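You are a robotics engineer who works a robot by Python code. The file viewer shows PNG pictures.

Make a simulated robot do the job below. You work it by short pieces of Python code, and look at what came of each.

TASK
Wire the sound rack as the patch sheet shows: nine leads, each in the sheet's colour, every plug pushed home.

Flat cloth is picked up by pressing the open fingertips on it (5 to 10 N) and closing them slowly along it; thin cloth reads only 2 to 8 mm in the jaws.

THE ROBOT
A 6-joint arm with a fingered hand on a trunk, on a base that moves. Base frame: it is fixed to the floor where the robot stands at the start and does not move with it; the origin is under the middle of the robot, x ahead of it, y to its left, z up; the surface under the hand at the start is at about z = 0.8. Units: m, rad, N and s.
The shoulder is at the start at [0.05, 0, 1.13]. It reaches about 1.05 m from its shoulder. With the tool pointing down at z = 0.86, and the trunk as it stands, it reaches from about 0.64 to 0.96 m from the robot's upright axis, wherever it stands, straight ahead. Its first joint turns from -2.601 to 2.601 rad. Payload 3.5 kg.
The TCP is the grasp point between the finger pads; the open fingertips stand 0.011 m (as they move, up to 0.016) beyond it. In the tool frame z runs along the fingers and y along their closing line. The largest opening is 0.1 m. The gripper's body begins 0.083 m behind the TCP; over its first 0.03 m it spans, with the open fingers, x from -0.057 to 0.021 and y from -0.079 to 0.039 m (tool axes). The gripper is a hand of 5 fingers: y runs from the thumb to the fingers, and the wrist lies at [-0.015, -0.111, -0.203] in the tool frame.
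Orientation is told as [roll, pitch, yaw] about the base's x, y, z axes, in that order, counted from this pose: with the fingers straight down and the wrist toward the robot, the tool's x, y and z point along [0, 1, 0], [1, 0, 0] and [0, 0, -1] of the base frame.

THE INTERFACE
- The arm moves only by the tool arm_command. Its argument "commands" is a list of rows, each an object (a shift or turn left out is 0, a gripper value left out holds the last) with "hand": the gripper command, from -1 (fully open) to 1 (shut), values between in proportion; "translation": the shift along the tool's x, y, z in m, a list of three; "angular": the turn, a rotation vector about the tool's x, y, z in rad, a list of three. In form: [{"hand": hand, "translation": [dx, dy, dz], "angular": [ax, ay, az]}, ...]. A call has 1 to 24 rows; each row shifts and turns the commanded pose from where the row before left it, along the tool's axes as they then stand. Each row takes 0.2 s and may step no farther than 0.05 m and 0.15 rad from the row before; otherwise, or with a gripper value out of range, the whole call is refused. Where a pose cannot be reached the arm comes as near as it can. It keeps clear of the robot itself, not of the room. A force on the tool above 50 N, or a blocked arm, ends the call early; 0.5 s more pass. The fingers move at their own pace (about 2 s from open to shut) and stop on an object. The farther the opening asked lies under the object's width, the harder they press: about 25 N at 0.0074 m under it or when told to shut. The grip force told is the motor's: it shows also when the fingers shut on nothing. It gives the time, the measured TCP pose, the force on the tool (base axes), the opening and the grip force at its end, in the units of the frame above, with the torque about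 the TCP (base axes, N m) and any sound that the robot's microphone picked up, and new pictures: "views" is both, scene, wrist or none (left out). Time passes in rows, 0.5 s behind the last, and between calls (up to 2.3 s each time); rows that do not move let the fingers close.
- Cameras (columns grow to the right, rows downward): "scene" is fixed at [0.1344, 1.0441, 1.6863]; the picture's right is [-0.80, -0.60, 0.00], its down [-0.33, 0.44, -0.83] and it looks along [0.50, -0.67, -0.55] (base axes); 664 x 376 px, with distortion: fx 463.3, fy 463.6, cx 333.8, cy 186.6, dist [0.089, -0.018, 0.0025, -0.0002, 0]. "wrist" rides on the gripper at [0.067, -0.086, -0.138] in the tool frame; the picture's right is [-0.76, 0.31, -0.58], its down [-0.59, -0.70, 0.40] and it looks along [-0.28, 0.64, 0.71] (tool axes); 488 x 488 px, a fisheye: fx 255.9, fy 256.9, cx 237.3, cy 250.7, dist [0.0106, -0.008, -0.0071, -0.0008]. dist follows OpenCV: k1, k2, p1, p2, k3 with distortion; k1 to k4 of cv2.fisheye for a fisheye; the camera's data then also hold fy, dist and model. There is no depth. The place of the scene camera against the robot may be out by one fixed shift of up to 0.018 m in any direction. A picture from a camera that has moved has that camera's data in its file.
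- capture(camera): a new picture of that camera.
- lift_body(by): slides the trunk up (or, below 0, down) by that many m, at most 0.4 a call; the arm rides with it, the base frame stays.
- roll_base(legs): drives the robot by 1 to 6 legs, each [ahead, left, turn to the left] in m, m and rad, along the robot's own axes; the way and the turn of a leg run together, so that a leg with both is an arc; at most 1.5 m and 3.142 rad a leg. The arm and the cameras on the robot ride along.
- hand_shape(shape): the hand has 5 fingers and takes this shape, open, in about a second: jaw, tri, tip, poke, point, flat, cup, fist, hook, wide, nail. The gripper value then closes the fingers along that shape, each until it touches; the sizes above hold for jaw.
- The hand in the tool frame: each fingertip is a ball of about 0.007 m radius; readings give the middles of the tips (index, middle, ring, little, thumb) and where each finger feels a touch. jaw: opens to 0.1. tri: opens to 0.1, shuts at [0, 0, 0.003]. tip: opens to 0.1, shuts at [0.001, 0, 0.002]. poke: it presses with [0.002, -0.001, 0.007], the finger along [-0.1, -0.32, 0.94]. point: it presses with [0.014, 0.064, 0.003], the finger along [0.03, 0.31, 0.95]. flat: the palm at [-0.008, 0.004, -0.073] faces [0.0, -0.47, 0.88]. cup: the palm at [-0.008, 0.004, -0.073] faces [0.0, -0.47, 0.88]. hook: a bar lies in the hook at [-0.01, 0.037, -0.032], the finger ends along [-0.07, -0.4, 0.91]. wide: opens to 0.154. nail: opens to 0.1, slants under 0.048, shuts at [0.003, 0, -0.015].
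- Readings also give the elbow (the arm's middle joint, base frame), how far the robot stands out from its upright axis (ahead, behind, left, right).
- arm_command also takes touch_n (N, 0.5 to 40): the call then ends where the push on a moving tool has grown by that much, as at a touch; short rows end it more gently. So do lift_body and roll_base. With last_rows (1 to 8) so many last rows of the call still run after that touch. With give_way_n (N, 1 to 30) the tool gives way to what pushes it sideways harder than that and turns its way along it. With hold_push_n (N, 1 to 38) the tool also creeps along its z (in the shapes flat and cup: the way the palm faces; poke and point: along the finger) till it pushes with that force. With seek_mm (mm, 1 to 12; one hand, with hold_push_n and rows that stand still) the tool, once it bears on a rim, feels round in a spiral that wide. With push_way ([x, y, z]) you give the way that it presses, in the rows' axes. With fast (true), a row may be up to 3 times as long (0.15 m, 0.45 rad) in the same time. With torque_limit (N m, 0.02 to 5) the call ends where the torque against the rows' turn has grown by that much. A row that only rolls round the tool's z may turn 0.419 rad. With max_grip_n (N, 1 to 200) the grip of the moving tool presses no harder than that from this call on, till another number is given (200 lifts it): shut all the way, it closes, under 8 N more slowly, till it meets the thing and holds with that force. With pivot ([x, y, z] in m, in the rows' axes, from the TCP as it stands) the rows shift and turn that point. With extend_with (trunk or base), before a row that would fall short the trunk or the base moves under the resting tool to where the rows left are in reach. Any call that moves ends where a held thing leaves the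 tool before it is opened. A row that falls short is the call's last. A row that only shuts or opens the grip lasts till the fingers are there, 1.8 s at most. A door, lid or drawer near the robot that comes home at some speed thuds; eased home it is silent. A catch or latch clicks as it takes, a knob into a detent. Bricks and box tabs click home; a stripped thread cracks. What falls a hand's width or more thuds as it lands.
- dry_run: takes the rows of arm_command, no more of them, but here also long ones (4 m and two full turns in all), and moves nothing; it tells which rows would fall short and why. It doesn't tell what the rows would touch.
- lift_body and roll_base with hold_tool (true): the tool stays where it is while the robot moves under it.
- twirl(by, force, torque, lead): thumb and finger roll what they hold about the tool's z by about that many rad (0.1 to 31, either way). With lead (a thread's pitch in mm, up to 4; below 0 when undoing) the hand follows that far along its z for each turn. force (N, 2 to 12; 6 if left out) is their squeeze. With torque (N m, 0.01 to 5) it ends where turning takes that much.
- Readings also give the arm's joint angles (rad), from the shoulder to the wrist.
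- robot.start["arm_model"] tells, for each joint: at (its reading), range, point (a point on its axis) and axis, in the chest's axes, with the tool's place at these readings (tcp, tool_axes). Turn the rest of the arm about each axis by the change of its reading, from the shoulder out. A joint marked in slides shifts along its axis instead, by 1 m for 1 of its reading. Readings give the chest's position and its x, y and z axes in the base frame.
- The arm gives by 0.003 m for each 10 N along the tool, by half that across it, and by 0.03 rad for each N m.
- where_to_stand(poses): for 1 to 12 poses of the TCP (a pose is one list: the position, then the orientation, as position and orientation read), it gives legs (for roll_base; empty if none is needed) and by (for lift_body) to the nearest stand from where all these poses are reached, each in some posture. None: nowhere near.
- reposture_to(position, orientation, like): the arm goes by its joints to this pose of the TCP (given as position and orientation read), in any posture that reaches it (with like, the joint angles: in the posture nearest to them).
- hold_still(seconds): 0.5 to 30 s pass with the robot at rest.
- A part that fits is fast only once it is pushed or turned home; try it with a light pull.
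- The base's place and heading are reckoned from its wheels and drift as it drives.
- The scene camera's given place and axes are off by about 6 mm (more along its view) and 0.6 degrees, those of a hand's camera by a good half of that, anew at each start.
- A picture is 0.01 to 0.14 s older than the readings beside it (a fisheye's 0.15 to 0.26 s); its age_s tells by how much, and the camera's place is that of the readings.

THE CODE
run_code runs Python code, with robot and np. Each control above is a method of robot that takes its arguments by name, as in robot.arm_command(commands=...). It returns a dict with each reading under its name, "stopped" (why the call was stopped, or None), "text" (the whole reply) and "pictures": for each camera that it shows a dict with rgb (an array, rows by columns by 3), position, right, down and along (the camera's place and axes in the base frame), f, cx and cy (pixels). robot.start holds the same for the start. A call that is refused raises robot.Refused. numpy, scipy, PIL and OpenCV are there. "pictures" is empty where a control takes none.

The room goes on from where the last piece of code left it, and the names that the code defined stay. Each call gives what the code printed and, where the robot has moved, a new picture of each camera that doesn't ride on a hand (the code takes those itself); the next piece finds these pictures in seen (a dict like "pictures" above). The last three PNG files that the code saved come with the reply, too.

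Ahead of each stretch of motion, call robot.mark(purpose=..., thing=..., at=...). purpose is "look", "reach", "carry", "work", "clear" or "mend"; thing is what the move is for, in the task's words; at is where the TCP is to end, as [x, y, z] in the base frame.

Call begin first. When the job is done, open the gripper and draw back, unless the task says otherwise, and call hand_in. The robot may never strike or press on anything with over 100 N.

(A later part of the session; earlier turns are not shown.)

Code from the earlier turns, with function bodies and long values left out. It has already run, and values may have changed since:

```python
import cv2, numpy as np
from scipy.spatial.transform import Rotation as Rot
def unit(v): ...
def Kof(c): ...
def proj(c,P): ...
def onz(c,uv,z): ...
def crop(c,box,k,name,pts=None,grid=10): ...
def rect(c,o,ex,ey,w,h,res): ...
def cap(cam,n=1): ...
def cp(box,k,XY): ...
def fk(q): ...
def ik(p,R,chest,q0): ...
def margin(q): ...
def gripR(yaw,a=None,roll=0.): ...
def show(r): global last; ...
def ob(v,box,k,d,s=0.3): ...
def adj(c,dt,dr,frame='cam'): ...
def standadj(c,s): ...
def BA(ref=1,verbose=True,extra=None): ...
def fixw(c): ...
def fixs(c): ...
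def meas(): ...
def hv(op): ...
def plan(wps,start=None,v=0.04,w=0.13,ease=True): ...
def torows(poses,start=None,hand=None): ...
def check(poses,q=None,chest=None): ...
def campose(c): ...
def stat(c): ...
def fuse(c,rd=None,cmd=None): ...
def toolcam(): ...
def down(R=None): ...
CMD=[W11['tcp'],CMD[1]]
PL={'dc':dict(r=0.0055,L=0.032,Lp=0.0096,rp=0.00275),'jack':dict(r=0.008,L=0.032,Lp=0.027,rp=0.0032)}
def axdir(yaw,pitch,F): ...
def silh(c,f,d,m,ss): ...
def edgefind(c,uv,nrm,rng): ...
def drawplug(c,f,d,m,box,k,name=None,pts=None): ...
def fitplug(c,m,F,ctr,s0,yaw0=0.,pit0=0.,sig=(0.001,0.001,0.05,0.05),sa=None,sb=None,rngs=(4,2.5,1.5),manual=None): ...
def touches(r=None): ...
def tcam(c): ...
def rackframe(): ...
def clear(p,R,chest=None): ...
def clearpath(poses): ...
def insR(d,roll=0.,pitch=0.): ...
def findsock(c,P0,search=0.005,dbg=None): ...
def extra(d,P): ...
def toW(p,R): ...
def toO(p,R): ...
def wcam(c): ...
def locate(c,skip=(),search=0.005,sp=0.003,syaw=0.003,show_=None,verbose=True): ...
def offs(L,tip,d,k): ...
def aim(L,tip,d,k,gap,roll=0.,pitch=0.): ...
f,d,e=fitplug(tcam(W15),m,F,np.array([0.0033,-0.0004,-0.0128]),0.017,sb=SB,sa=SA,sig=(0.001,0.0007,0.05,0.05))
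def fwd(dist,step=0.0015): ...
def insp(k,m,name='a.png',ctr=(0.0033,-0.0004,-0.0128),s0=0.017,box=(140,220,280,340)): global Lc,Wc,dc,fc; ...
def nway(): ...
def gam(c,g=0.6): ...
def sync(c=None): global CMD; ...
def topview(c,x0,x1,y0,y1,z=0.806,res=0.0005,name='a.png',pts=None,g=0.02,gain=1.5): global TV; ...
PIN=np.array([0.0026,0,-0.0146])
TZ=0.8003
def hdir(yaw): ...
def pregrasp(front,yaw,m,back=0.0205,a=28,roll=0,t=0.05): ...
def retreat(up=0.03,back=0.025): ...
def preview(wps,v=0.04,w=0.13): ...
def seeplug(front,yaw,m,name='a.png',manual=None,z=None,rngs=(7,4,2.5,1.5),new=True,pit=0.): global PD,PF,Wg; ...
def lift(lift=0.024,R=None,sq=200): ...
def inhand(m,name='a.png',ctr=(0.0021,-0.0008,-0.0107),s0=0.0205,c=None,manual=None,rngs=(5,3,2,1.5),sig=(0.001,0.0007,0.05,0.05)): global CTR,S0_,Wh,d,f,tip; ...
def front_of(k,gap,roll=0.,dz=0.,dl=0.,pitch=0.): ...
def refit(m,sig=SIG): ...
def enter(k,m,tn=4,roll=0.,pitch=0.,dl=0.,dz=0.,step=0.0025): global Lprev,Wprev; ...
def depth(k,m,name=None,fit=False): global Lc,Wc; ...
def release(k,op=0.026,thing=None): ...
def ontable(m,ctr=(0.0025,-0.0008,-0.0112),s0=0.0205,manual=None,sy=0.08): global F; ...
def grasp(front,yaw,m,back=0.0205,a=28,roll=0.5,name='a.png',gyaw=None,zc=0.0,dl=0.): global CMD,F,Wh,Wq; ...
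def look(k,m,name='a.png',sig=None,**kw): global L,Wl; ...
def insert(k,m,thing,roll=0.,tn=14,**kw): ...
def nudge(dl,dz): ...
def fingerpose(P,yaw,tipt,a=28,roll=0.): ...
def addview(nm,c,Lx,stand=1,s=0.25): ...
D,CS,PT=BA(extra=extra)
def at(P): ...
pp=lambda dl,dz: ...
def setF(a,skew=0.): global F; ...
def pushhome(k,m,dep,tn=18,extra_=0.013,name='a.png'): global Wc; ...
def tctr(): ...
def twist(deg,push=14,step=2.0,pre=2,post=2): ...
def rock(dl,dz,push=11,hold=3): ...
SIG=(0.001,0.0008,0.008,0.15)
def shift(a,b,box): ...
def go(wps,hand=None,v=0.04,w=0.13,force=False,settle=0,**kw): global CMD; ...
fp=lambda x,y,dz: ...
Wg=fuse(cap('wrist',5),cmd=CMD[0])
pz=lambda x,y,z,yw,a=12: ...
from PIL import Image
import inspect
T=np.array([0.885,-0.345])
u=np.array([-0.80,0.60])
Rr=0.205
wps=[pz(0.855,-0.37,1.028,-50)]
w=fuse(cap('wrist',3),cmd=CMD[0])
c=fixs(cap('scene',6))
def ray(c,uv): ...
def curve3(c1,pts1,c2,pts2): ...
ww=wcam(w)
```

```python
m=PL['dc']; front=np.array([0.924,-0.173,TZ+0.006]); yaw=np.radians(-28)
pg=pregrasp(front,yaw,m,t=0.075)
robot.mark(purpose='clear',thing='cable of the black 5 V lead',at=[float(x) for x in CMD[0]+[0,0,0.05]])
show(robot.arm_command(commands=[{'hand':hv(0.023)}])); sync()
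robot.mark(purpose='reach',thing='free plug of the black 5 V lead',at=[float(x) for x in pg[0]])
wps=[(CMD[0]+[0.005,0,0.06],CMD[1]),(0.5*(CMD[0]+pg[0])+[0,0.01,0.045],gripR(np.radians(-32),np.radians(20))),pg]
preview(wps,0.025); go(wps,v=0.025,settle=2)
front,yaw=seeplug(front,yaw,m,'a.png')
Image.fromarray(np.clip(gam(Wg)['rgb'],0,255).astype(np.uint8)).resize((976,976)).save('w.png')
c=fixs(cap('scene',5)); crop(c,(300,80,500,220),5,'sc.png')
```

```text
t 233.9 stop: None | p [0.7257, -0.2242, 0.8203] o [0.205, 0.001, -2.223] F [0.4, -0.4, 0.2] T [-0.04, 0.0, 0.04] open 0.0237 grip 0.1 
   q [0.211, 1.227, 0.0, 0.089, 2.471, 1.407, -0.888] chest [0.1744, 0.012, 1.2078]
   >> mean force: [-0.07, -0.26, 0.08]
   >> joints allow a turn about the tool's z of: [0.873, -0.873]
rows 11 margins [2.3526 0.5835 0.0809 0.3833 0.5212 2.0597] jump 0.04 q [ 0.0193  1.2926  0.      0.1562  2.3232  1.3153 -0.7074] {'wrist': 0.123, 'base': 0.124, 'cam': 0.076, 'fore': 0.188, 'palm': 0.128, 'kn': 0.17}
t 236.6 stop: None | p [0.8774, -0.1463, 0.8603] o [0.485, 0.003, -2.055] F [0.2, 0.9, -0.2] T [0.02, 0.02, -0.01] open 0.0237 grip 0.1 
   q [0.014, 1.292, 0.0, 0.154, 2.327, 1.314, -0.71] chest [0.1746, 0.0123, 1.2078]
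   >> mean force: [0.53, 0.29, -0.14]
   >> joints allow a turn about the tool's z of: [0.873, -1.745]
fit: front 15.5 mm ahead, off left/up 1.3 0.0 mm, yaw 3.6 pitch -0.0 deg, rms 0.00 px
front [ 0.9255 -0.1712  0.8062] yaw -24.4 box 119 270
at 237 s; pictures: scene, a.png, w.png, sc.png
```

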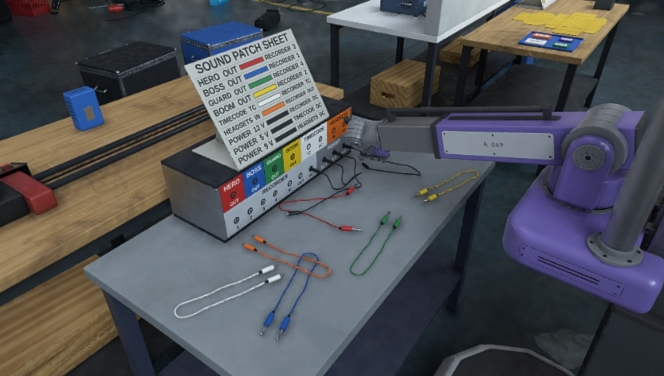

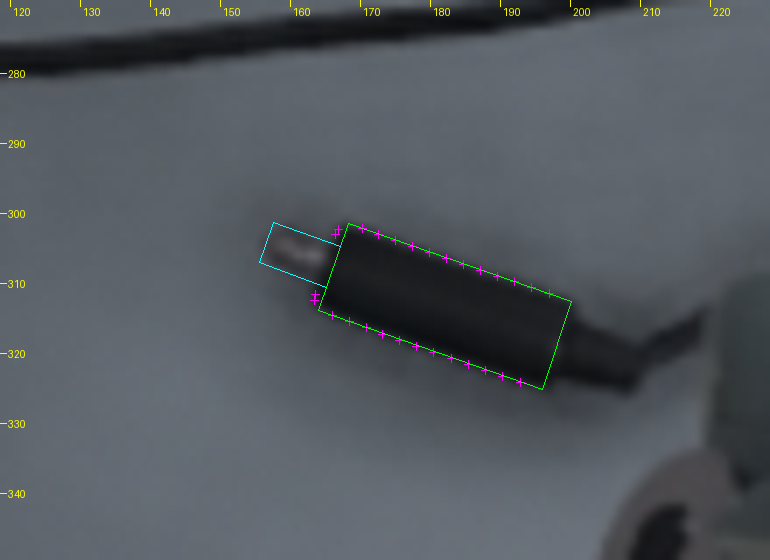

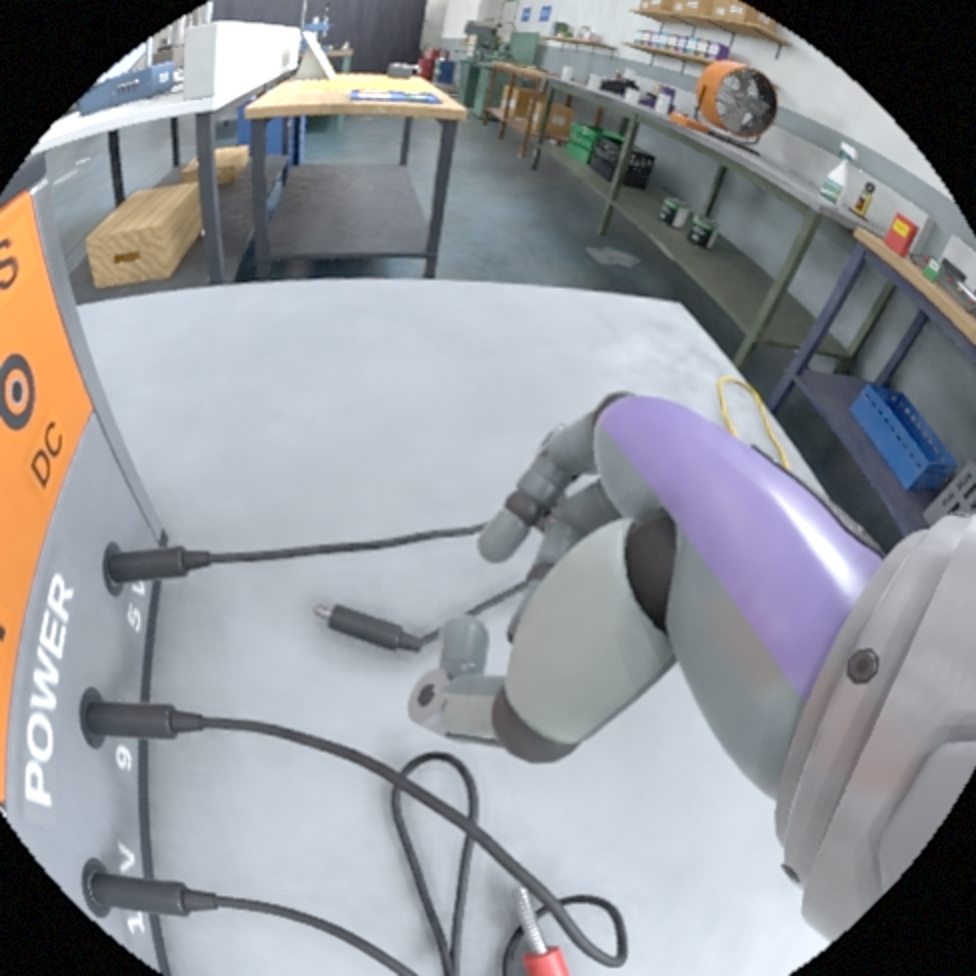

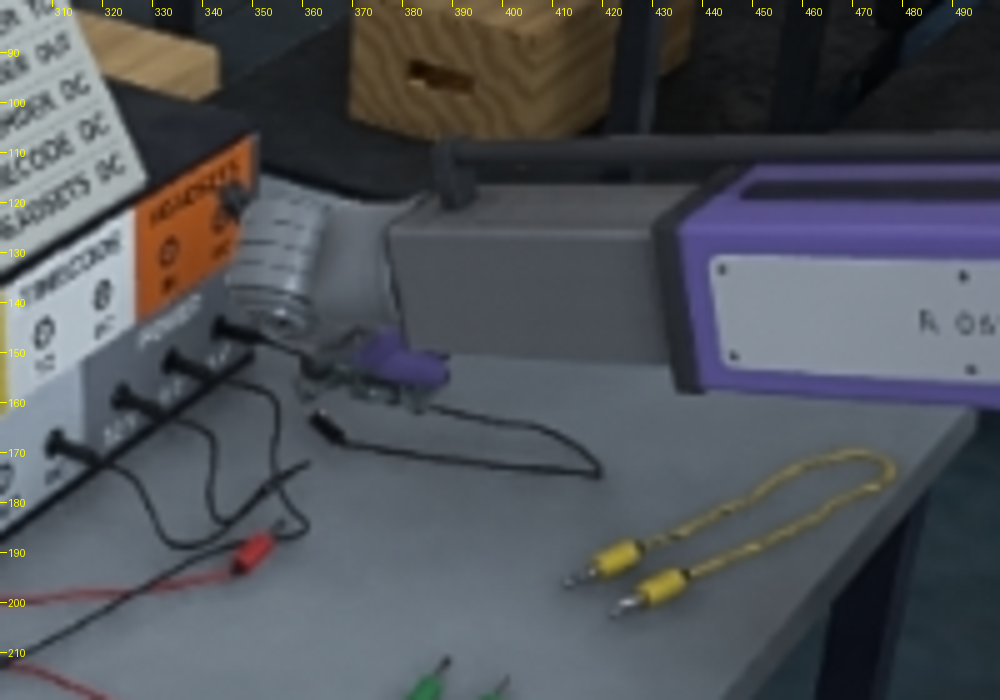

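```python
S=curve3(wcam(Wg),[(110,279),(140,277),(170,274),(205,269),(238,264)],c,[(350,147),(360,151),(385,161),(407,165)])
G=front-0.0205*hdir(yaw)
print(np.c_[(S[:,:3]-G)@hdir(yaw),(S[:,:3]-G)@hdir(yaw+np.pi/2),S[:,2:]])
robot.mark(purpose='reach',thing='free plug of the black 5 V lead',at=[float(x) for x in pregrasp(front,yaw,m,t=0)[0]])
R=gripR(yaw,np.radians(28),np.radians(0.5))
go([pregrasp(front,yaw,m,t=0.03)],v=0.012)
ok=grasp(front,yaw,m)
if ok:
    ontable(m,tctr()); drawplug(gam(tcam(Wq)),f,d,m,(155,250,275,325),7,'a.png')
Image.fromarray(np.clip(gam(Wq)['rgb'],0,255).astype(np.uint8)).resize((976,976)).save('w.png')
```

```text
[[ 0.0595  0.0133  0.8498  0.0191]
 [ 0.0392  0.0011  0.8472  0.0359]
 [ 0.0198 -0.0131  0.8426  0.0887]
 [-0.0039 -0.0323  0.8364  0.0366]
 [-0.0289 -0.0533  0.8293  0.0606]]
t 238.0 stop: None | p [0.897, -0.1554, 0.8213] o [0.488, 0.003, -1.998] F [-0.8, 0.3, -0.2] T [-0.05, 0.03, 0.01] open 0.0237 grip 0.0 
   q [0.035, 1.239, 0.0, 0.176, 2.307, 1.22, -0.717] chest [0.1747, 0.0123, 1.2078]
   >> joints allow a turn about the tool's z of: [0.873, -1.745]
   off by [-0.0011  0.0034 -0.0004]
t 240.0 stop: None | p [0.9118, -0.1653, 0.7961] o [0.488, 0.003, -1.998] F [0.5, 0.2, 0.1] T [0.02, 0.01, -0.02] open 0.0236 grip 0.1 
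   q [0.049, 1.211, 0.0, 0.197, 2.297, 1.19, -0.705] chest [0.1747, 0.0123, 1.2078]
   >> joints allow a turn about the tool's z of: [0.873, -1.571]
t 242.4 stop: None | p [0.91, -0.1637, 0.7942] o [0.488, 0.003, -1.998] F [0.5, 0.7, 2.6] T [0.02, -0.01, -0.01] open 0.0043 grip 4.7 
   q [0.049, 1.21, 0.0, 0.199, 2.297, 1.19, -0.703] chest [0.1745, 0.0124, 1.2079]
   >> mean force: [-0.12, 0.12, 1.25]
   >> touch: [[0.0027, 0.0052, -0.0128], -, -, -, [0.0028, -0.0057, -0.0121]]
   >> joints allow a turn about the tool's z of: [0.873, -1.571]
pinch height [0.8102 0.8092]
fit: front 17.8 mm ahead, off left/up 1.6 -0.6 mm, yaw -3.8 pitch 0.0 deg, rms 0.25 px
at 242 s; pictures: scene, a.png, w.png
```

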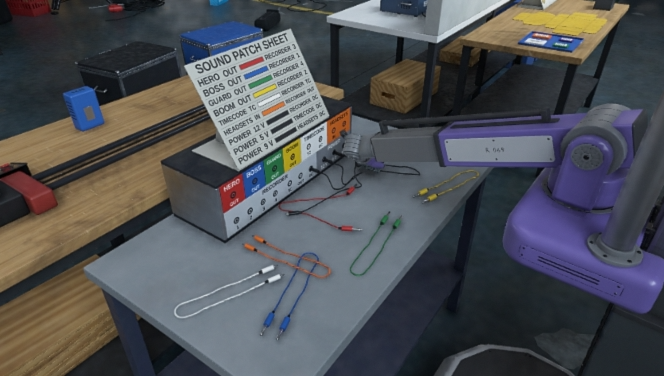

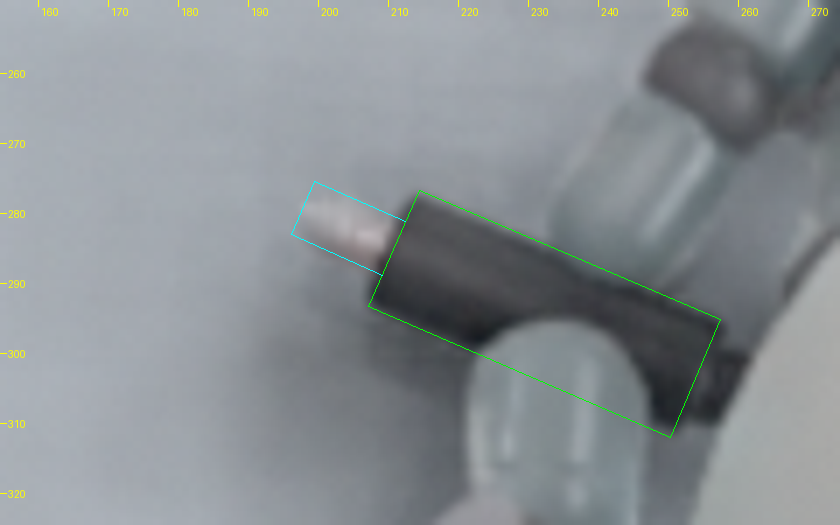

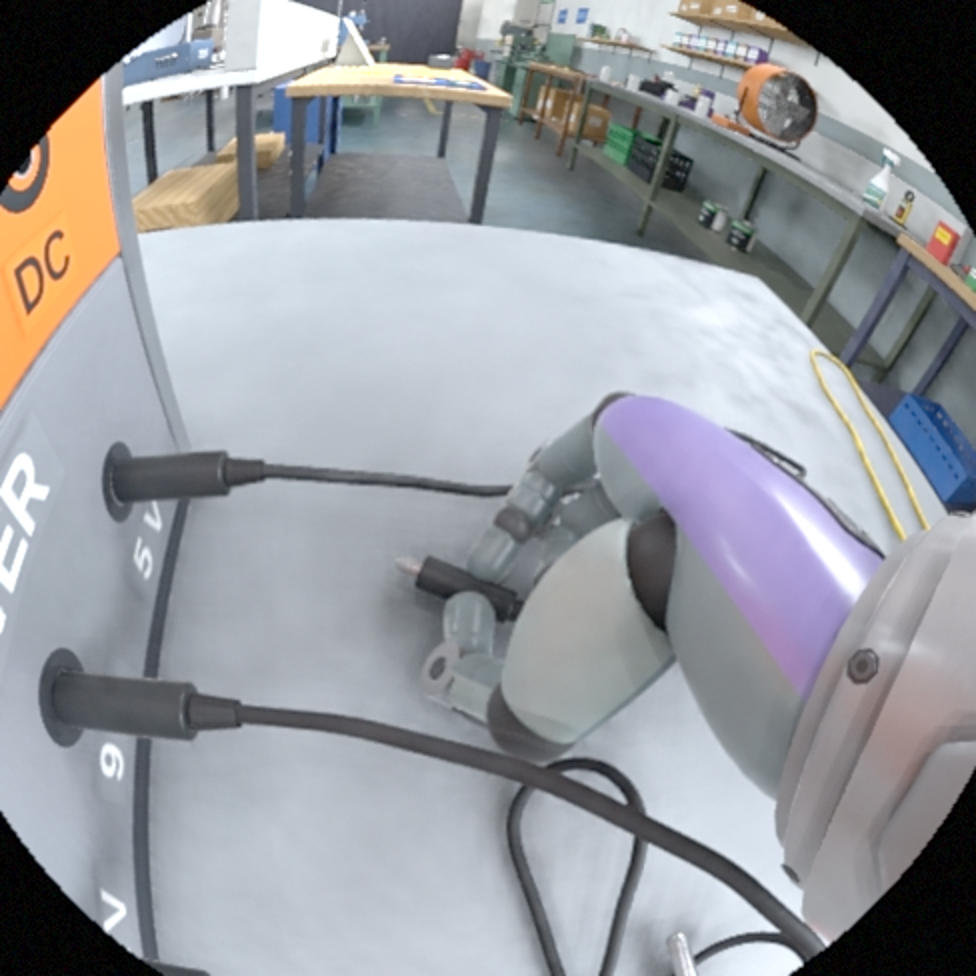

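```python
Wq=fuse(cap('wrist',4))
F=toW(Wq['tcp'],Wq['R'])[1].T@Rot.from_euler('z',yaw).as_matrix()
print(tctr(), Wq['tips'][[0,4]])
ontable(m,tctr()); drawplug(gam(tcam(Wq)),f,d,m,(185,255,275,325),10,'a.png')
crop(gam(Wq),(185,255,275,325),10,'b.png')
```

```text
[ 0.0027 -0.0005 -0.0118] [[ 0.0035  0.0089 -0.0159]
 [ 0.0027 -0.0123 -0.0151]]
fit: front 17.7 mm ahead, off left/up 1.6 -0.6 mm, yaw -3.9 pitch 0.0 deg, rms 0.25 px
at 242 s; pictures: a.png, b.png
```

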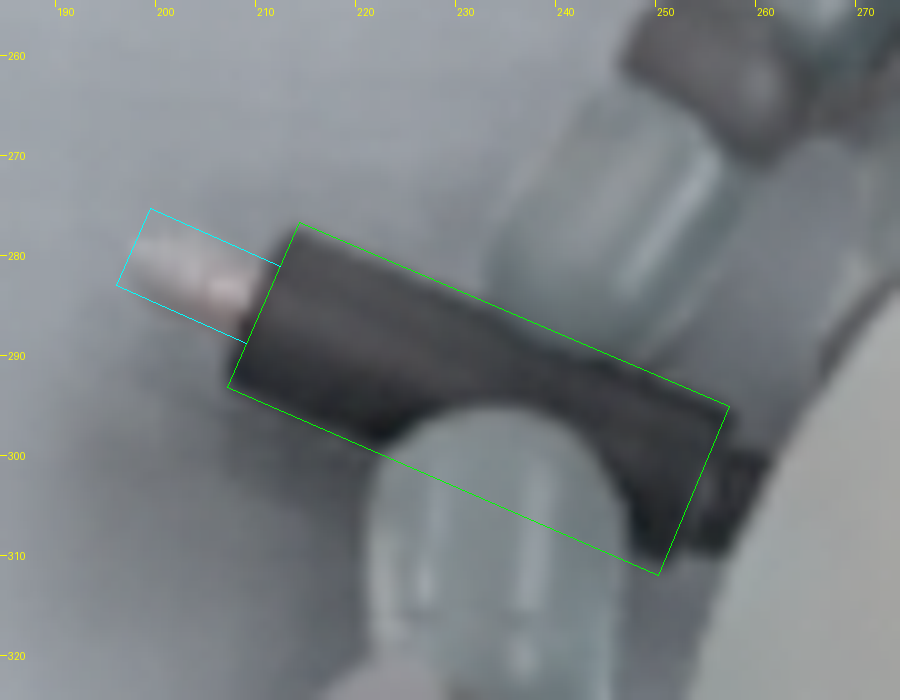

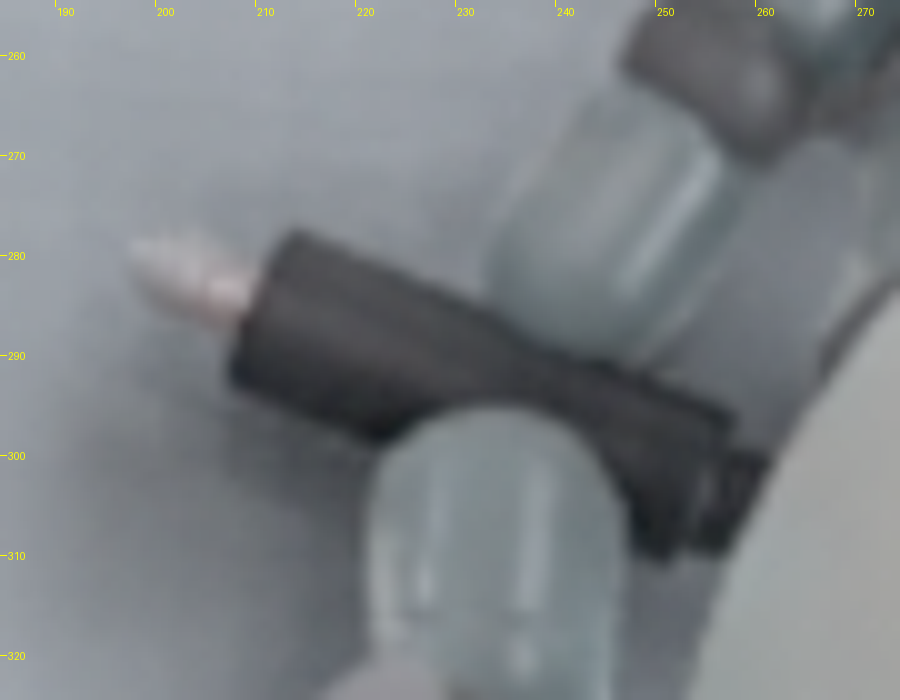

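```python
k='T_DC'
robot.mark(purpose='carry',thing='black 5 V lead to TIMECODE DC',at=[float(x) for x in front_of(k,0.012)[0]])
if lift(0.024,sq=15):
    inhand(m,'a.png',tctr(),0.018,sig=SIG)
print(last['fingertips'])
```

```text
t 243.9 stop: None | p [0.9111, -0.1654, 0.8194] o [0.488, 0.005, -1.998] F [-0.5, -0.2, 0.6] T [-0.01, 0.02, 0.0] open 0.0038 grip 4.7 
   q [0.049, 1.243, 0.0, 0.19, 2.307, 1.213, -0.731] chest [0.1747, 0.0123, 1.2078]
   >> touch: [[0.0036, 0.0053, -0.0127], -, -, -, [0.0026, -0.0057, -0.0113]]
   >> joints allow a turn about the tool's z of: [0.873, -1.571]
t 244.6 stop: None | p [0.9111, -0.1655, 0.8194] o [0.488, 0.005, -1.998] F [1.0, 0.4, 0.3] T [-0.03, -0.02, -0.02] open 0.0021 grip 15.3 
   q [0.049, 1.243, 0.0, 0.19, 2.306, 1.211, -0.73] chest [0.1747, 0.0123, 1.2078]
   >> mean force: [-0.33, -0.05, -0.24]
   >> touch: [[0.0013, 0.0054, -0.0111], -, -, -, [0.0022, -0.006, -0.0093]]
   >> joints allow a turn about the tool's z of: [0.873, -1.571]
fit: front 18.0 mm ahead, off left/up 1.0 -0.3 mm, yaw 0.0 pitch -8.8 deg, rms 0.01 px
[[0.0039, 0.0082, -0.0157], [-0.0079, -0.0152, -0.0473], [-0.0231, -0.0191, -0.0541], [-0.0314, -0.0161, -0.0622], [0.0022, -0.0112, -0.0143]]
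at 245 s; pictures: scene, a.png
```

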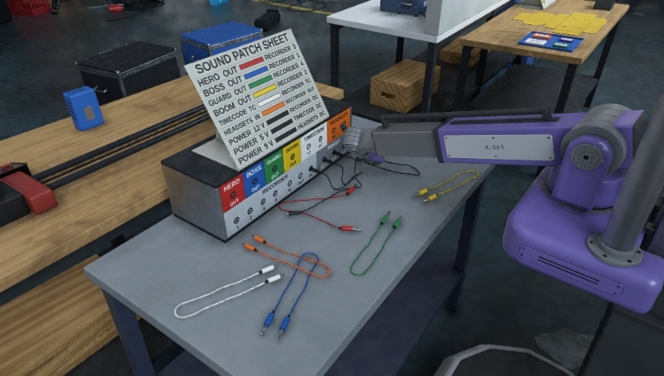

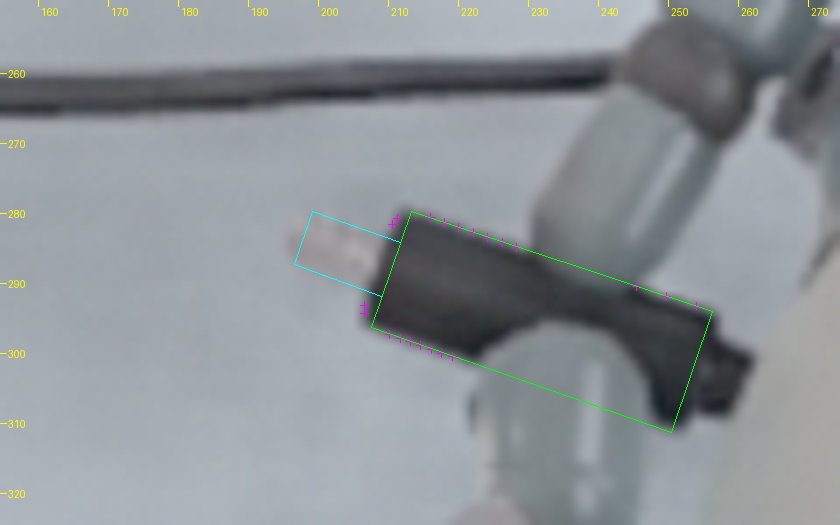

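```python
import cv2
from scipy.ndimage import gaussian_filter
from scipy.optimize import least_squares
def rays(c,box,ss=4):
    x0,y0,x1,y1=box; u=(np.arange((x1-x0)*ss)+0.5)/ss-0.5+x0; v=(np.arange((y1-y0)*ss)+0.5)/ss-0.5+y0
    U,V=np.meshgrid(u,v); K=np.array([[c['f'],0,c['cx']],[0,c.get('fy',c['f']),c['cy']],[0,0,1.]])
    n=cv2.fisheye.undistortPoints(np.stack([U,V],-1).reshape(-1,1,2),K,np.array(c['dist'],float)[:4]).reshape(*U.shape,2)
    r=n[...,:1]*np.array(c['right'])+n[...,1:]*np.array(c['down'])+np.array(c['along']); return r/np.linalg.norm(r,axis=-1,keepdims=True)
tc=tcam(Wh); print({k:(v if k!='rgb' else v.shape) for k,v in tc.items()})
r_=rays(tc,(200,280,201,281),1)[0,0]; print(proj(tc,[tc['position']+0.15*r_]))
Wh2=fuse(cap('wrist',8),cmd=CMD[0])
crop(gam(Wh2),(185,255,275,325),11,'b.png')
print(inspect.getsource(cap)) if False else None
```

```text
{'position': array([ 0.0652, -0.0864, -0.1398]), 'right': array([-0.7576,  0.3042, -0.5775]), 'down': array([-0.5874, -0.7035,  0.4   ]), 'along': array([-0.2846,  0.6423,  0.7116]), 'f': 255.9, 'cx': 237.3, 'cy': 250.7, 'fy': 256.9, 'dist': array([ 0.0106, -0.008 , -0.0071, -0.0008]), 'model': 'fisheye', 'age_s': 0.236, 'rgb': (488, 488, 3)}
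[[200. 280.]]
at 245 s; pictures: b.png
```

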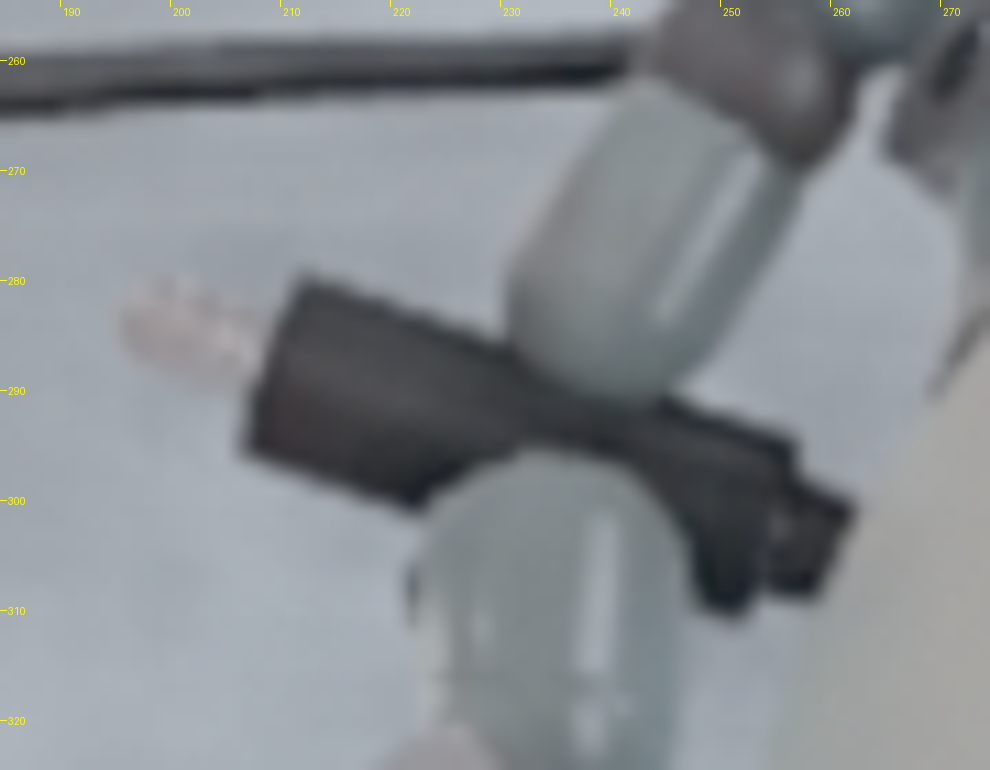

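```python
def hitcyl(o,Rv,f,d,r,s0,s1):
    """ray hits of a finite cylinder (axis f+s d, s0<s<s1): t, kind(1 side,2 cap), normal, s"""
    oc=o-f; od=oc@d; rd=Rv@d; op=oc-od*d; rp=Rv-rd[...,None]*d
    a=(rp*rp).sum(-1); b=rp@op; cc=op@op-r*r; disc=b*b-a*cc; ok=disc>0; sq=np.sqrt(np.maximum(disc,0))
    t0=(-b-sq)/a; t1=(-b+sq)/a; rd=np.where(np.abs(rd)<1e-9,1e-9,rd)
    ta=(s0-od)/rd; tb=(s1-od)/rd; tn=np.minimum(ta,tb); tf=np.maximum(ta,tb)
    te=np.maximum(t0,tn); hit=ok&(te<np.minimum(t1,tf)); side=t0>=tn
    nrm=(op+te[...,None]*rp)/r
    return np.where(hit,te,np.inf),side,nrm,od+te*rd
def hitsph(o,Rv,cn,r):
    oc=o-cn; b=Rv@oc; disc=b*b-(oc@oc-r*r); return np.where(disc>0,-b-np.sqrt(np.maximum(disc,0)),np.inf)
class RF:
    def __init__(s,c,m,f0,d0,ss=5,pad=4,excl=(),rr=None,usepin=True):
        s.c=c; s.m=m; s.ss=ss; s.usepin=usepin
        P=proj(c,[f0+(m['Lp']+0.002)*d0,f0-(m['L']+0.005)*d0]); R_=m['r']/np.linalg.norm(f0-c['position'])*260+pad+2
        s.box=(int(P[:,0].min()-R_*0.7),int(P[:,1].min()-R_),int(P[:,0].max()+R_*0.7)+1,int(P[:,1].max()+R_)+1)
        s.Rv=rays(c,s.box,ss); x0,y0,x1,y1=s.box; s.I=np.asarray(c['rgb'],float)[y0:y1,x0:x1]; s.I=s.I@[0.3,0.59,0.11] if m.get('gray',True) else s.I
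        s.U,s.V=np.meshgrid(np.arange(x0,x1),np.arange(y0,y1))
        B,M=s.basis(f0,d0,m,0.7); from scipy.ndimage import binary_dilation as dil
        s.valid=dil(M>0.3,iterations=pad); 
        for poly in excl:
            mk=np.zeros(s.valid.shape,np.uint8); cv2.fillPoly(mk,[np.round(np.array(poly)-[x0,y0]).astype(np.int32)],1); s.valid&=mk==0
    def basis(s,f,d,m,sg):
        o=s.c['position']; Rv=s.Rv; ss=s.ss
        tb,side,nb,sb=hitcyl(o,Rv,f,d,m['r'],-m['L'],0)
        tp,_,np_,sp=hitcyl(o,Rv,f,d,m['rp'],0,m['Lp']-m['rp']); tp=np.minimum(tp,hitsph(o,Rv,f+(m['Lp']-m['rp'])*d,m['rp']))
        tr,_,nr,_=hitcyl(o,Rv,f,d,m.get('rr',0.0037),-m['L']-0.012,-m['L'])
        T=np.stack([tb,tp,tr]); w=T.argmin(0); any_=np.isfinite(T.min(0))
        v=unit(o-f-((o-f)@d)*d); e=np.cross(d,v)
        mb=(any_&(w==0)); mp=any_&(w==1); mr=any_&(w==2); a=np.clip(np.nan_to_num(nb@e),-1,1); sn=np.nan_to_num(sb)/m['L']+0.5; sn=np.clip(sn,-1,1)
        ap=np.clip(np.nan_to_num(np_@e),-1,1)
        H,W=any_.shape; yy,xx=np.mgrid[-1:1:H*1j,-1:1:W*1j]; bg=~any_; ms=mb&side
        # signed distance across the plug, for the halo of shade on the background
        q=o+Rv*np.linalg.norm(f-o)-f; ac=np.clip((q@e)/0.012,-1.5,1.5)
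        Bs=[bg,bg*xx,bg*xx*xx,bg*xx**3,bg*ac,bg*ac*ac,bg*ac*xx,bg*ac*ac*xx,ms,ms*a,ms*a*a,ms*a**3,ms*sn,ms*sn*a,ms*sn*sn,mb&~side,mp,mp*ap,mp*ap*ap,mp*xx,mr]
        out=[]
        for b in Bs:
            b=cv2.resize(b.astype(np.float32),(W//ss,H//ss),interpolation=cv2.INTER_AREA); out.append(b)
        out=np.stack(out,-1); M=1-out[...,0]
        return gaussian_filter(out,(sg,sg,0),mode='nearest'),M
    def res(s,f,d,m,sg=0.6,sh=0.3,full=False):
        B,_=s.basis(f,d,m,sg); B=B+sh*(B-gaussian_filter(B,(1.2,1.2,0),mode='nearest'))
        A=B[s.valid]; y=s.I[s.valid]; co=np.linalg.solve(A.T@A+1e-4*np.eye(A.shape[1]),A.T@y)
        if full: return B@co
        return (A@co-y).ravel()
    def showfit(s,f,d,m,sg,sh,name,k=8):
        Y=s.res(f,d,m,sg,sh,True); v=s.valid if s.I.ndim==2 else s.valid[...,None]
        im=np.vstack([s.I*1.6,Y*1.6*v,(128+6*(s.I-Y))*v]); Image.fromarray(np.clip(im,0,255).astype(np.uint8)).resize((im.shape[1]*k,im.shape[0]*k),Image.NEAREST).save(name)
def rfit(rf,F,ctr,x0,free,m,sig=None,sg=0.6,sh=0.3,verbose=True):
    """x: s,left,up,yaw,pitch,r,L,sg,sh,Lp,rp"""
    X=np.array(list(x0)+[m['r'],m['L'],sg,sh,m['Lp'],m['rp']]); st=np.array([2e-4,2e-4,2e-4,0.012,0.012,1e-4,2e-4,0.05,0.05,3e-4,1.5e-4]); X0=X.copy()
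    def un(X):
        dd=axdir(X[3],X[4],F); return ctr+F@np.array([0,X[1],X[2]])+X[0]*dd,dd,dict(m,r=X[5],L=X[6],Lp=X[9],rp=X[10]),abs(X[7]),X[8]
    fun=lambda X:rf.res(*un(X))
    for it in range(7):
        r0=fun(X); sc=1.4826*np.median(np.abs(r0))+1e-6; w=1/np.sqrt(1+(r0/(2.5*sc))**2)
        J=np.stack([(fun(X+st*(np.arange(11)==i))-fun(X-st*(np.arange(11)==i)))/2 for i in free],1)*w[:,None]/(sc*2); b=-r0*w/(sc*2)
        if sig:
            for i,sv in sig.items():
                if i in free: row=np.zeros(len(free)); row[free.index(i)]=st[i]/sv; J=np.vstack([J,row]); b=np.r_[b,(X0[i]-X[i])/sv]
        dx=np.linalg.lstsq(J,b,rcond=None)[0]; X[free]+=np.clip(dx,-6,6)*st[free]
        if np.abs(dx).max()<0.15: break
    sd=np.zeros(11); sd[free]=np.sqrt(np.diag(np.linalg.pinv(J.T@J)))*st[free]
    if verbose: print('s %.1f left %.1f up %.1f yaw %.1f±%.1f pitch %.1f±%.1f r %.2f L %.2f sg %.2f sh %.2f Lp %.2f rp %.2f rms %.2f'%(X[0]*1e3,X[1]*1e3,X[2]*1e3,np.degrees(X[3]),np.degrees(sd[3]),np.degrees(X[4]),np.degrees(sd[4]),X[5]*1e3,X[6]*1e3,X[7],X[8],X[9]*1e3,X[10]*1e3,np.sqrt(np.mean(r0**2))))
    return X,un(X)
import time; t0=time.time()
F0=toW(Wq['tcp'],Wq['R'])[1].T@Rot.from_euler('z',yaw).as_matrix()
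ex=[[(229,280),(234,262),(262,262),(253,286),(249,292),(240,296),(231,290)],[(219,304),(222,298),(228,293),(238,292),(246,296),(250,304),(249,330),(219,330)],[(258,290),(280,280),(280,330),(254,330),(257,305)]]
ctr0=np.array([0.0027,-0.0017,-0.0112])
rf=RF(tcam(Wh2),m,f,d,excl=ex)
X,U_=rfit(rf,F0,ctr0,[0.018,0,0,0.0,0.0],[0,1,2,3,4,5,6,7,8,9,10],m,sig={1:0.001,2:0.001,9:0.001,10:0.0005}); rf.showfit(*U_,'a.png',6); print(time.time()-t0)
ex0=[[(230,280),(236,262),(270,262),(262,292),(249,292),(240,293),(231,287)],[(218,304),(221,297),(228,292),(238,292),(246,296),(250,304),(249,330),(218,330)],[(258,290),(280,280),(280,330),(254,330),(257,305)]]
d0=axdir(np.radians(-3.9),0,F0); rf0=RF(tcam(Wq),m,ctr0+0.0177*d0,d0,excl=ex0)
X0,U0=rfit(rf0,F0,ctr0,[0.0177,0,0,-0.068,0.0],[0,1,2,3,4,5,6,7,8,9,10],m,sig={1:0.001,2:0.001,9:0.001,10:0.0005}); rf0.showfit(*U0,'b.png',6)
```

```text
s 17.6 left 0.8 up -0.5 yaw 1.3±0.6 pitch -0.6±1.1 r 5.75 L 31.06 sg 1.09 sh 1.22 Lp 9.81 rp 2.37 rms 3.40
18.98556137084961
s 17.4 left 0.3 up -0.1 yaw -5.3±0.8 pitch -4.9±1.3 r 5.78 L 31.26 sg 0.92 sh 0.38 Lp 9.72 rp 2.24 rms 2.69
at 245 s; pictures: a.png, b.png
```

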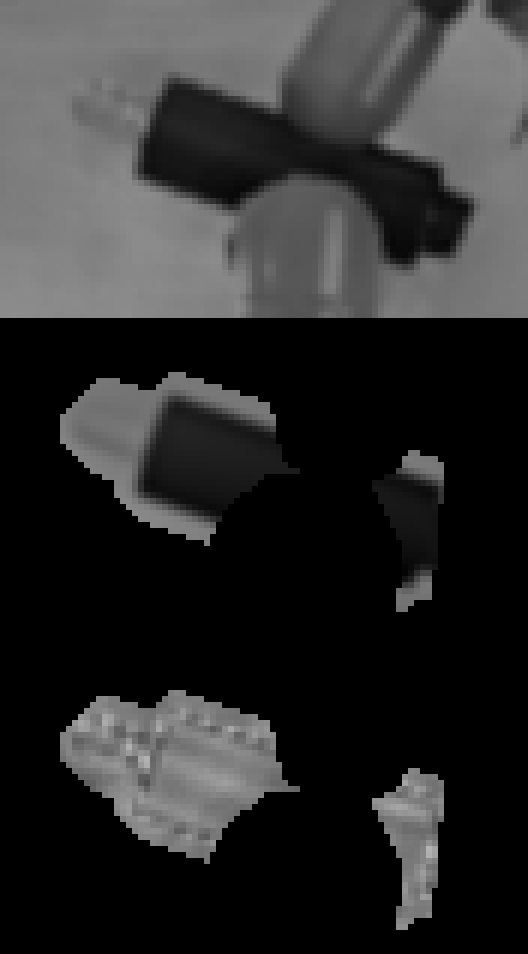

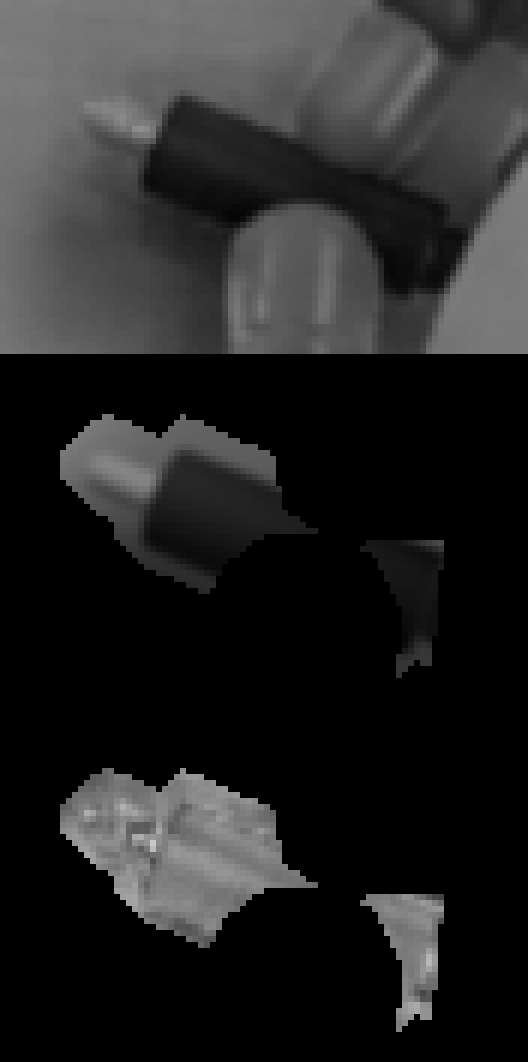

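```python
F=F0@Rot.from_euler('z',np.radians(2.0)).as_matrix()
inhand(m,None,ctr0+[0,-0.0003,0.0003],0.018,c=Wh2,sig=(0.0008,0.0008,0.008,0.15))
wps=[(CMD[0]+[-0.008,0,0.065],CMD[1]),front_of(k,0.05,dl=-0.03),front_of(k,0.03),front_of(k,0.012)]
preview(wps,0.025)
go(wps,v=0.025,settle=2)
e=look(k,m)
Wl2=fuse(cap('wrist',6),cmd=CMD[0])
rf=RF(tcam(Wl2),m,f,d,excl=ex,ss=4)
X,U_=rfit(rf,F0,ctr0,[0.018,0.0005,0,0.03,0.0],[0,1,2,3,4,6,7,8],dict(m,r=0.00577,L=0.031),sig={1:0.0007,2:0.001},sg=1.0,sh=0.8); rf.showfit(*U_,'b.png',6)
```

```text
fit: front 17.5 mm ahead, off left/up 0.4 -0.3 mm, yaw -0.0 pitch 0.4 deg, rms 0.05 px
rows 11 margins [2.4667 0.5937 0.1347 0.4948 0.7384 1.9184] jump 0.06 q [-0.0989  1.4064  0.      0.1717  2.3659  1.1398 -1.0647] {'wrist': 0.104, 'base': 0.086, 'cam': 0.053, 'fore': 0.168, 'palm': 0.05, 'kn': 0.071}
t 247.7 stop: None | p [0.9677, -0.0357, 0.9298] o [0.483, 0.001, -1.565] F [0.5, 0.2, 0.4] T [-0.03, 0.0, -0.02] open 0.0021 grip 7.5 
   q [-0.099, 1.408, 0.0, 0.168, 2.368, 1.129, -1.068] chest [0.1748, 0.0125, 1.2078]
   >> mean force: [0.06, 0.0, -0.11]
   >> touch: [[0.0037, 0.0053, -0.0115], -, -, -, [0.002, -0.0058, -0.011]]
   >> joints allow a turn about the tool's z of: [1.047, -1.222]
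locate ['T_TC', 'T_DC', 'H_IN', 'R_OUT'] shift mm [-0.4  0.2  0.4] rot deg [ 0.11  0.01 -0.02] max res px 0.21
fit: front 17.8 mm ahead, off left/up 0.5 -0.5 mm, yaw -0.0 pitch 1.3 deg, rms 0.16 px
pin vs T_DC: gap 13.6 left 0.8 up 1.3 mm; axis yaw 0.4 pitch 1.0 deg
s 19.7 left -0.2 up -2.3 yaw 10.5±0.5 pitch 15.1±0.7 r 5.77 L 33.26 sg 1.12 sh 0.70 Lp 9.50 rp 2.75 rms 6.51
at 248 s; pictures: scene, a.png, b.png
```

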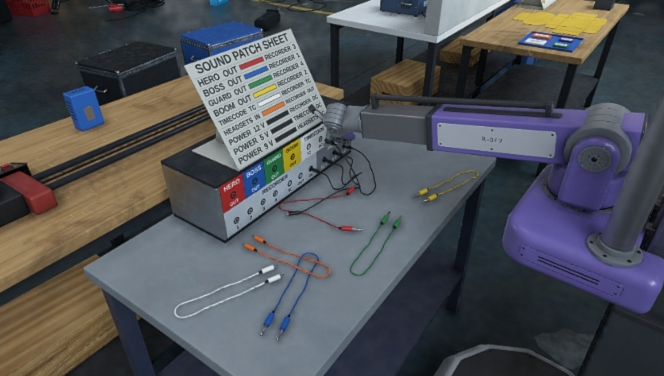

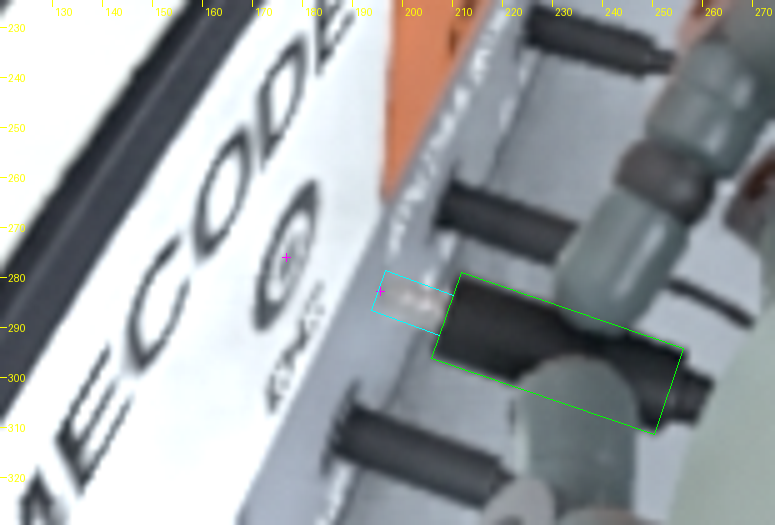

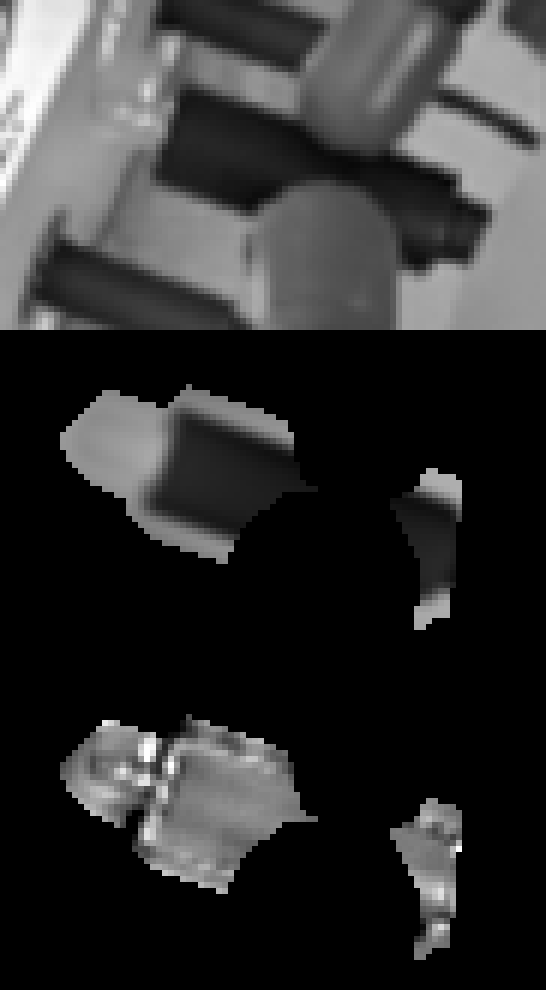

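```python
ok=insert(k,m,'black 5 V lead into TIMECODE DC',tn=18)
```

```text
t 249.9 stop: stopped in row 8: the force on the tool changed by as much as was asked; the commanded pose now lies on the row's line, as far along as the tool got | p [0.9857, -0.0361, 0.9285] o [0.471, 0.001, -1.572] F [0.9, 2.3, -0.6] T [-0.06, -0.02, 0.07] open 0.0014 grip 15.2 
   q [-0.098, 1.414, 0.0, 0.188, 2.375, 1.147, -1.08] chest [0.1751, 0.0133, 1.2076]
   >> touch: [[-0.0009, 0.0049, -0.0094], -, -, -, [0.0002, -0.0068, -0.0065]]
   >> joints allow a turn about the tool's z of: [1.047, -1.222]
   >> stopped in row 8: the force on the tool changed by as much as was asked; the commanded pose now lies on the row's line, as far along as the tool got
pin vs T_DC: gap -4.2 left 0.0 up -0.3 mm; axis yaw 0.1 pitch 0.3 deg
t 252.9 stop: None | p [0.9977, -0.0348, 0.9302] o [0.474, 0.002, -1.574] F [-17.3, 2.0, 1.7] T [-0.04, -0.12, 0.09] open 0.0012 grip 24.8 
   q [-0.096, 1.415, 0.0, 0.201, 2.375, 1.15, -1.08] chest [0.1724, 0.0143, 1.2085]
   >> touch: [[0.0002, 0.0048, -0.0101], -, -, -, [0.0011, -0.0073, -0.0068]]
   >> joints allow a turn about the tool's z of: [1.047, -1.222]
no snap
at 253 s; pictures: scene, a.png
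```

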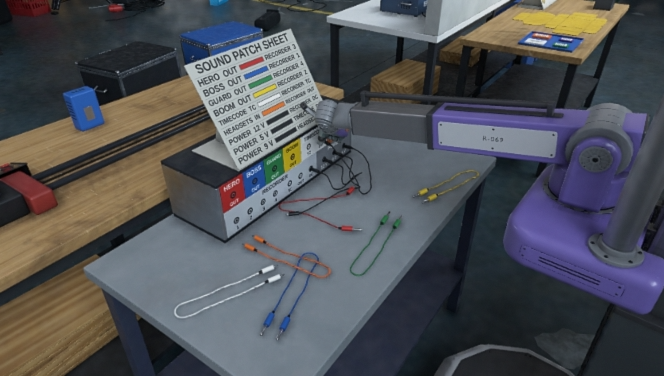

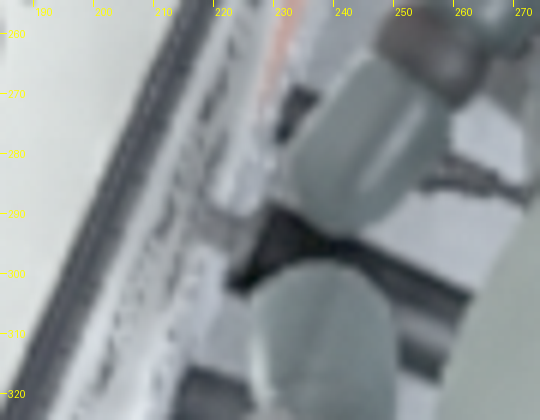

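```python
Wc=fuse(cap('wrist',4)); Lc=locate(Wc,skip=[k])
n,l=rackframe()
crop(gam(Wc),(185,250,285,330),10,'a.png',proj(Lc,[PT[k],PT[k]-0.005*n,PT[k]-0.0095*n,PT[k]-0.0305*n]))
print(Lc['tcp']+Lc['R']@PIN-PT[k])
```

```text
no sockets
[-0.0131 -0.0036  0.0046]
at 253 s; pictures: a.png
```

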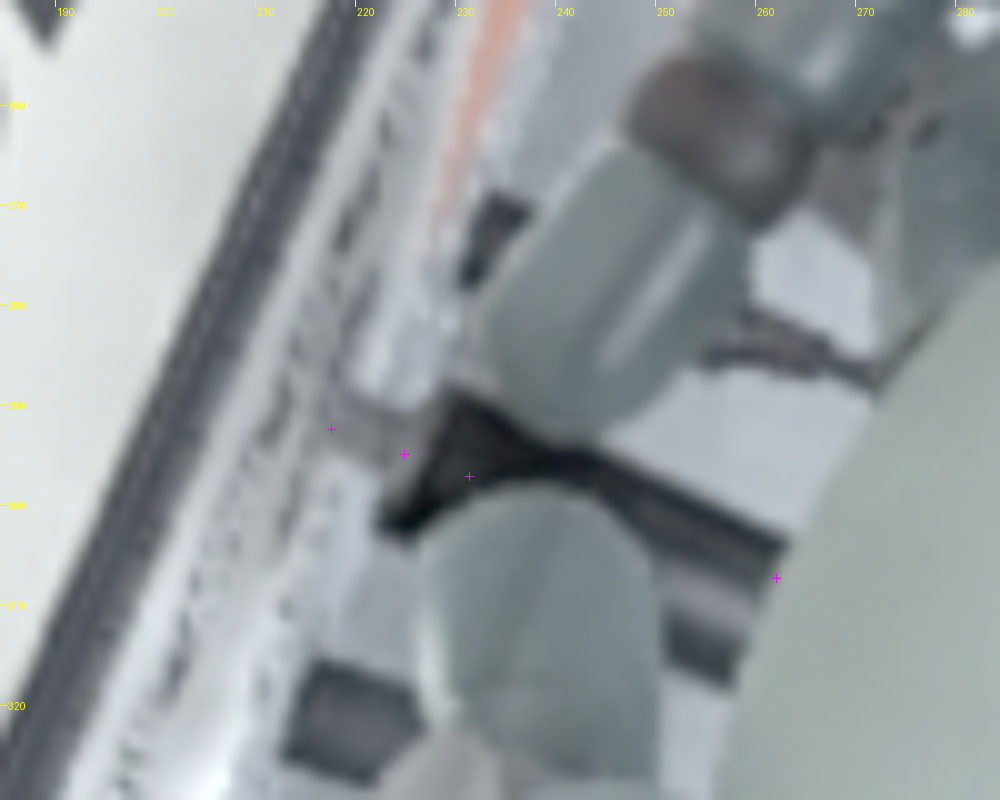

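```python
def pinpose(k,back,dz=0.,dl=0.,a=28):
    n,l=rackframe(); R=gripR(np.arctan2(n[1],n[0]),np.radians(a)); return toO(PT[k]-back*n+dl*l+[0,0,dz]-R@PIN,R)
robot.mark(purpose='work',thing='black 5 V lead into TIMECODE DC: new hold behind the plug',at=[float(x) for x in pinpose(k,0.0415)[0]])
show(robot.arm_command(commands=fwd(-0.005,0.01)+[{'hand':hv(0.013)}])); sync()
go([pinpose(k,0.042,dz=0.001)],v=0.008,settle=2)
Wc=fuse(cap('wrist',4),cmd=CMD[0]); Lc=locate(Wc,skip=[k])
crop(gam(Wc),(165,240,275,330),9,'a.png',proj(Lc,[PT[k],PT[k]-0.005*n,PT[k]-0.0355*n,PT[k]-0.0455*n]))
```

```text
t 254.6 stop: None | p [0.9986, -0.0346, 0.9269] o [0.47, 0.004, -1.574] F [0.4, 0.6, -0.3] T [-0.01, -0.05, 0.0] open 0.0148 grip 0.2 
   q [-0.096, 1.415, 0.0, 0.201, 2.377, 1.148, -1.08] chest [0.1743, 0.0137, 1.208]
   >> joints allow a turn about the tool's z of: [1.047, -1.222]
t 256.2 stop: None | p [0.9711, -0.0328, 0.9269] o [0.484, 0.0, -1.543] F [0.4, 0.1, -0.2] T [0.01, -0.02, -0.04] open 0.0135 grip 0.1 
   q [-0.101, 1.403, 0.0, 0.168, 2.368, 1.115, -1.084] chest [0.1743, 0.0138, 1.208]
   >> mean force: [-0.47, 0.32, -0.11]
   >> joints allow a turn about the tool's z of: [1.047, -1.222]
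locate ['T_TC', 'H_IN', 'R_OUT'] shift mm [-0.4  0.3  0.2] rot deg [ 0.05  0.04 -0.  ] max res px 0.11
at 256 s; pictures: scene, a.png
```

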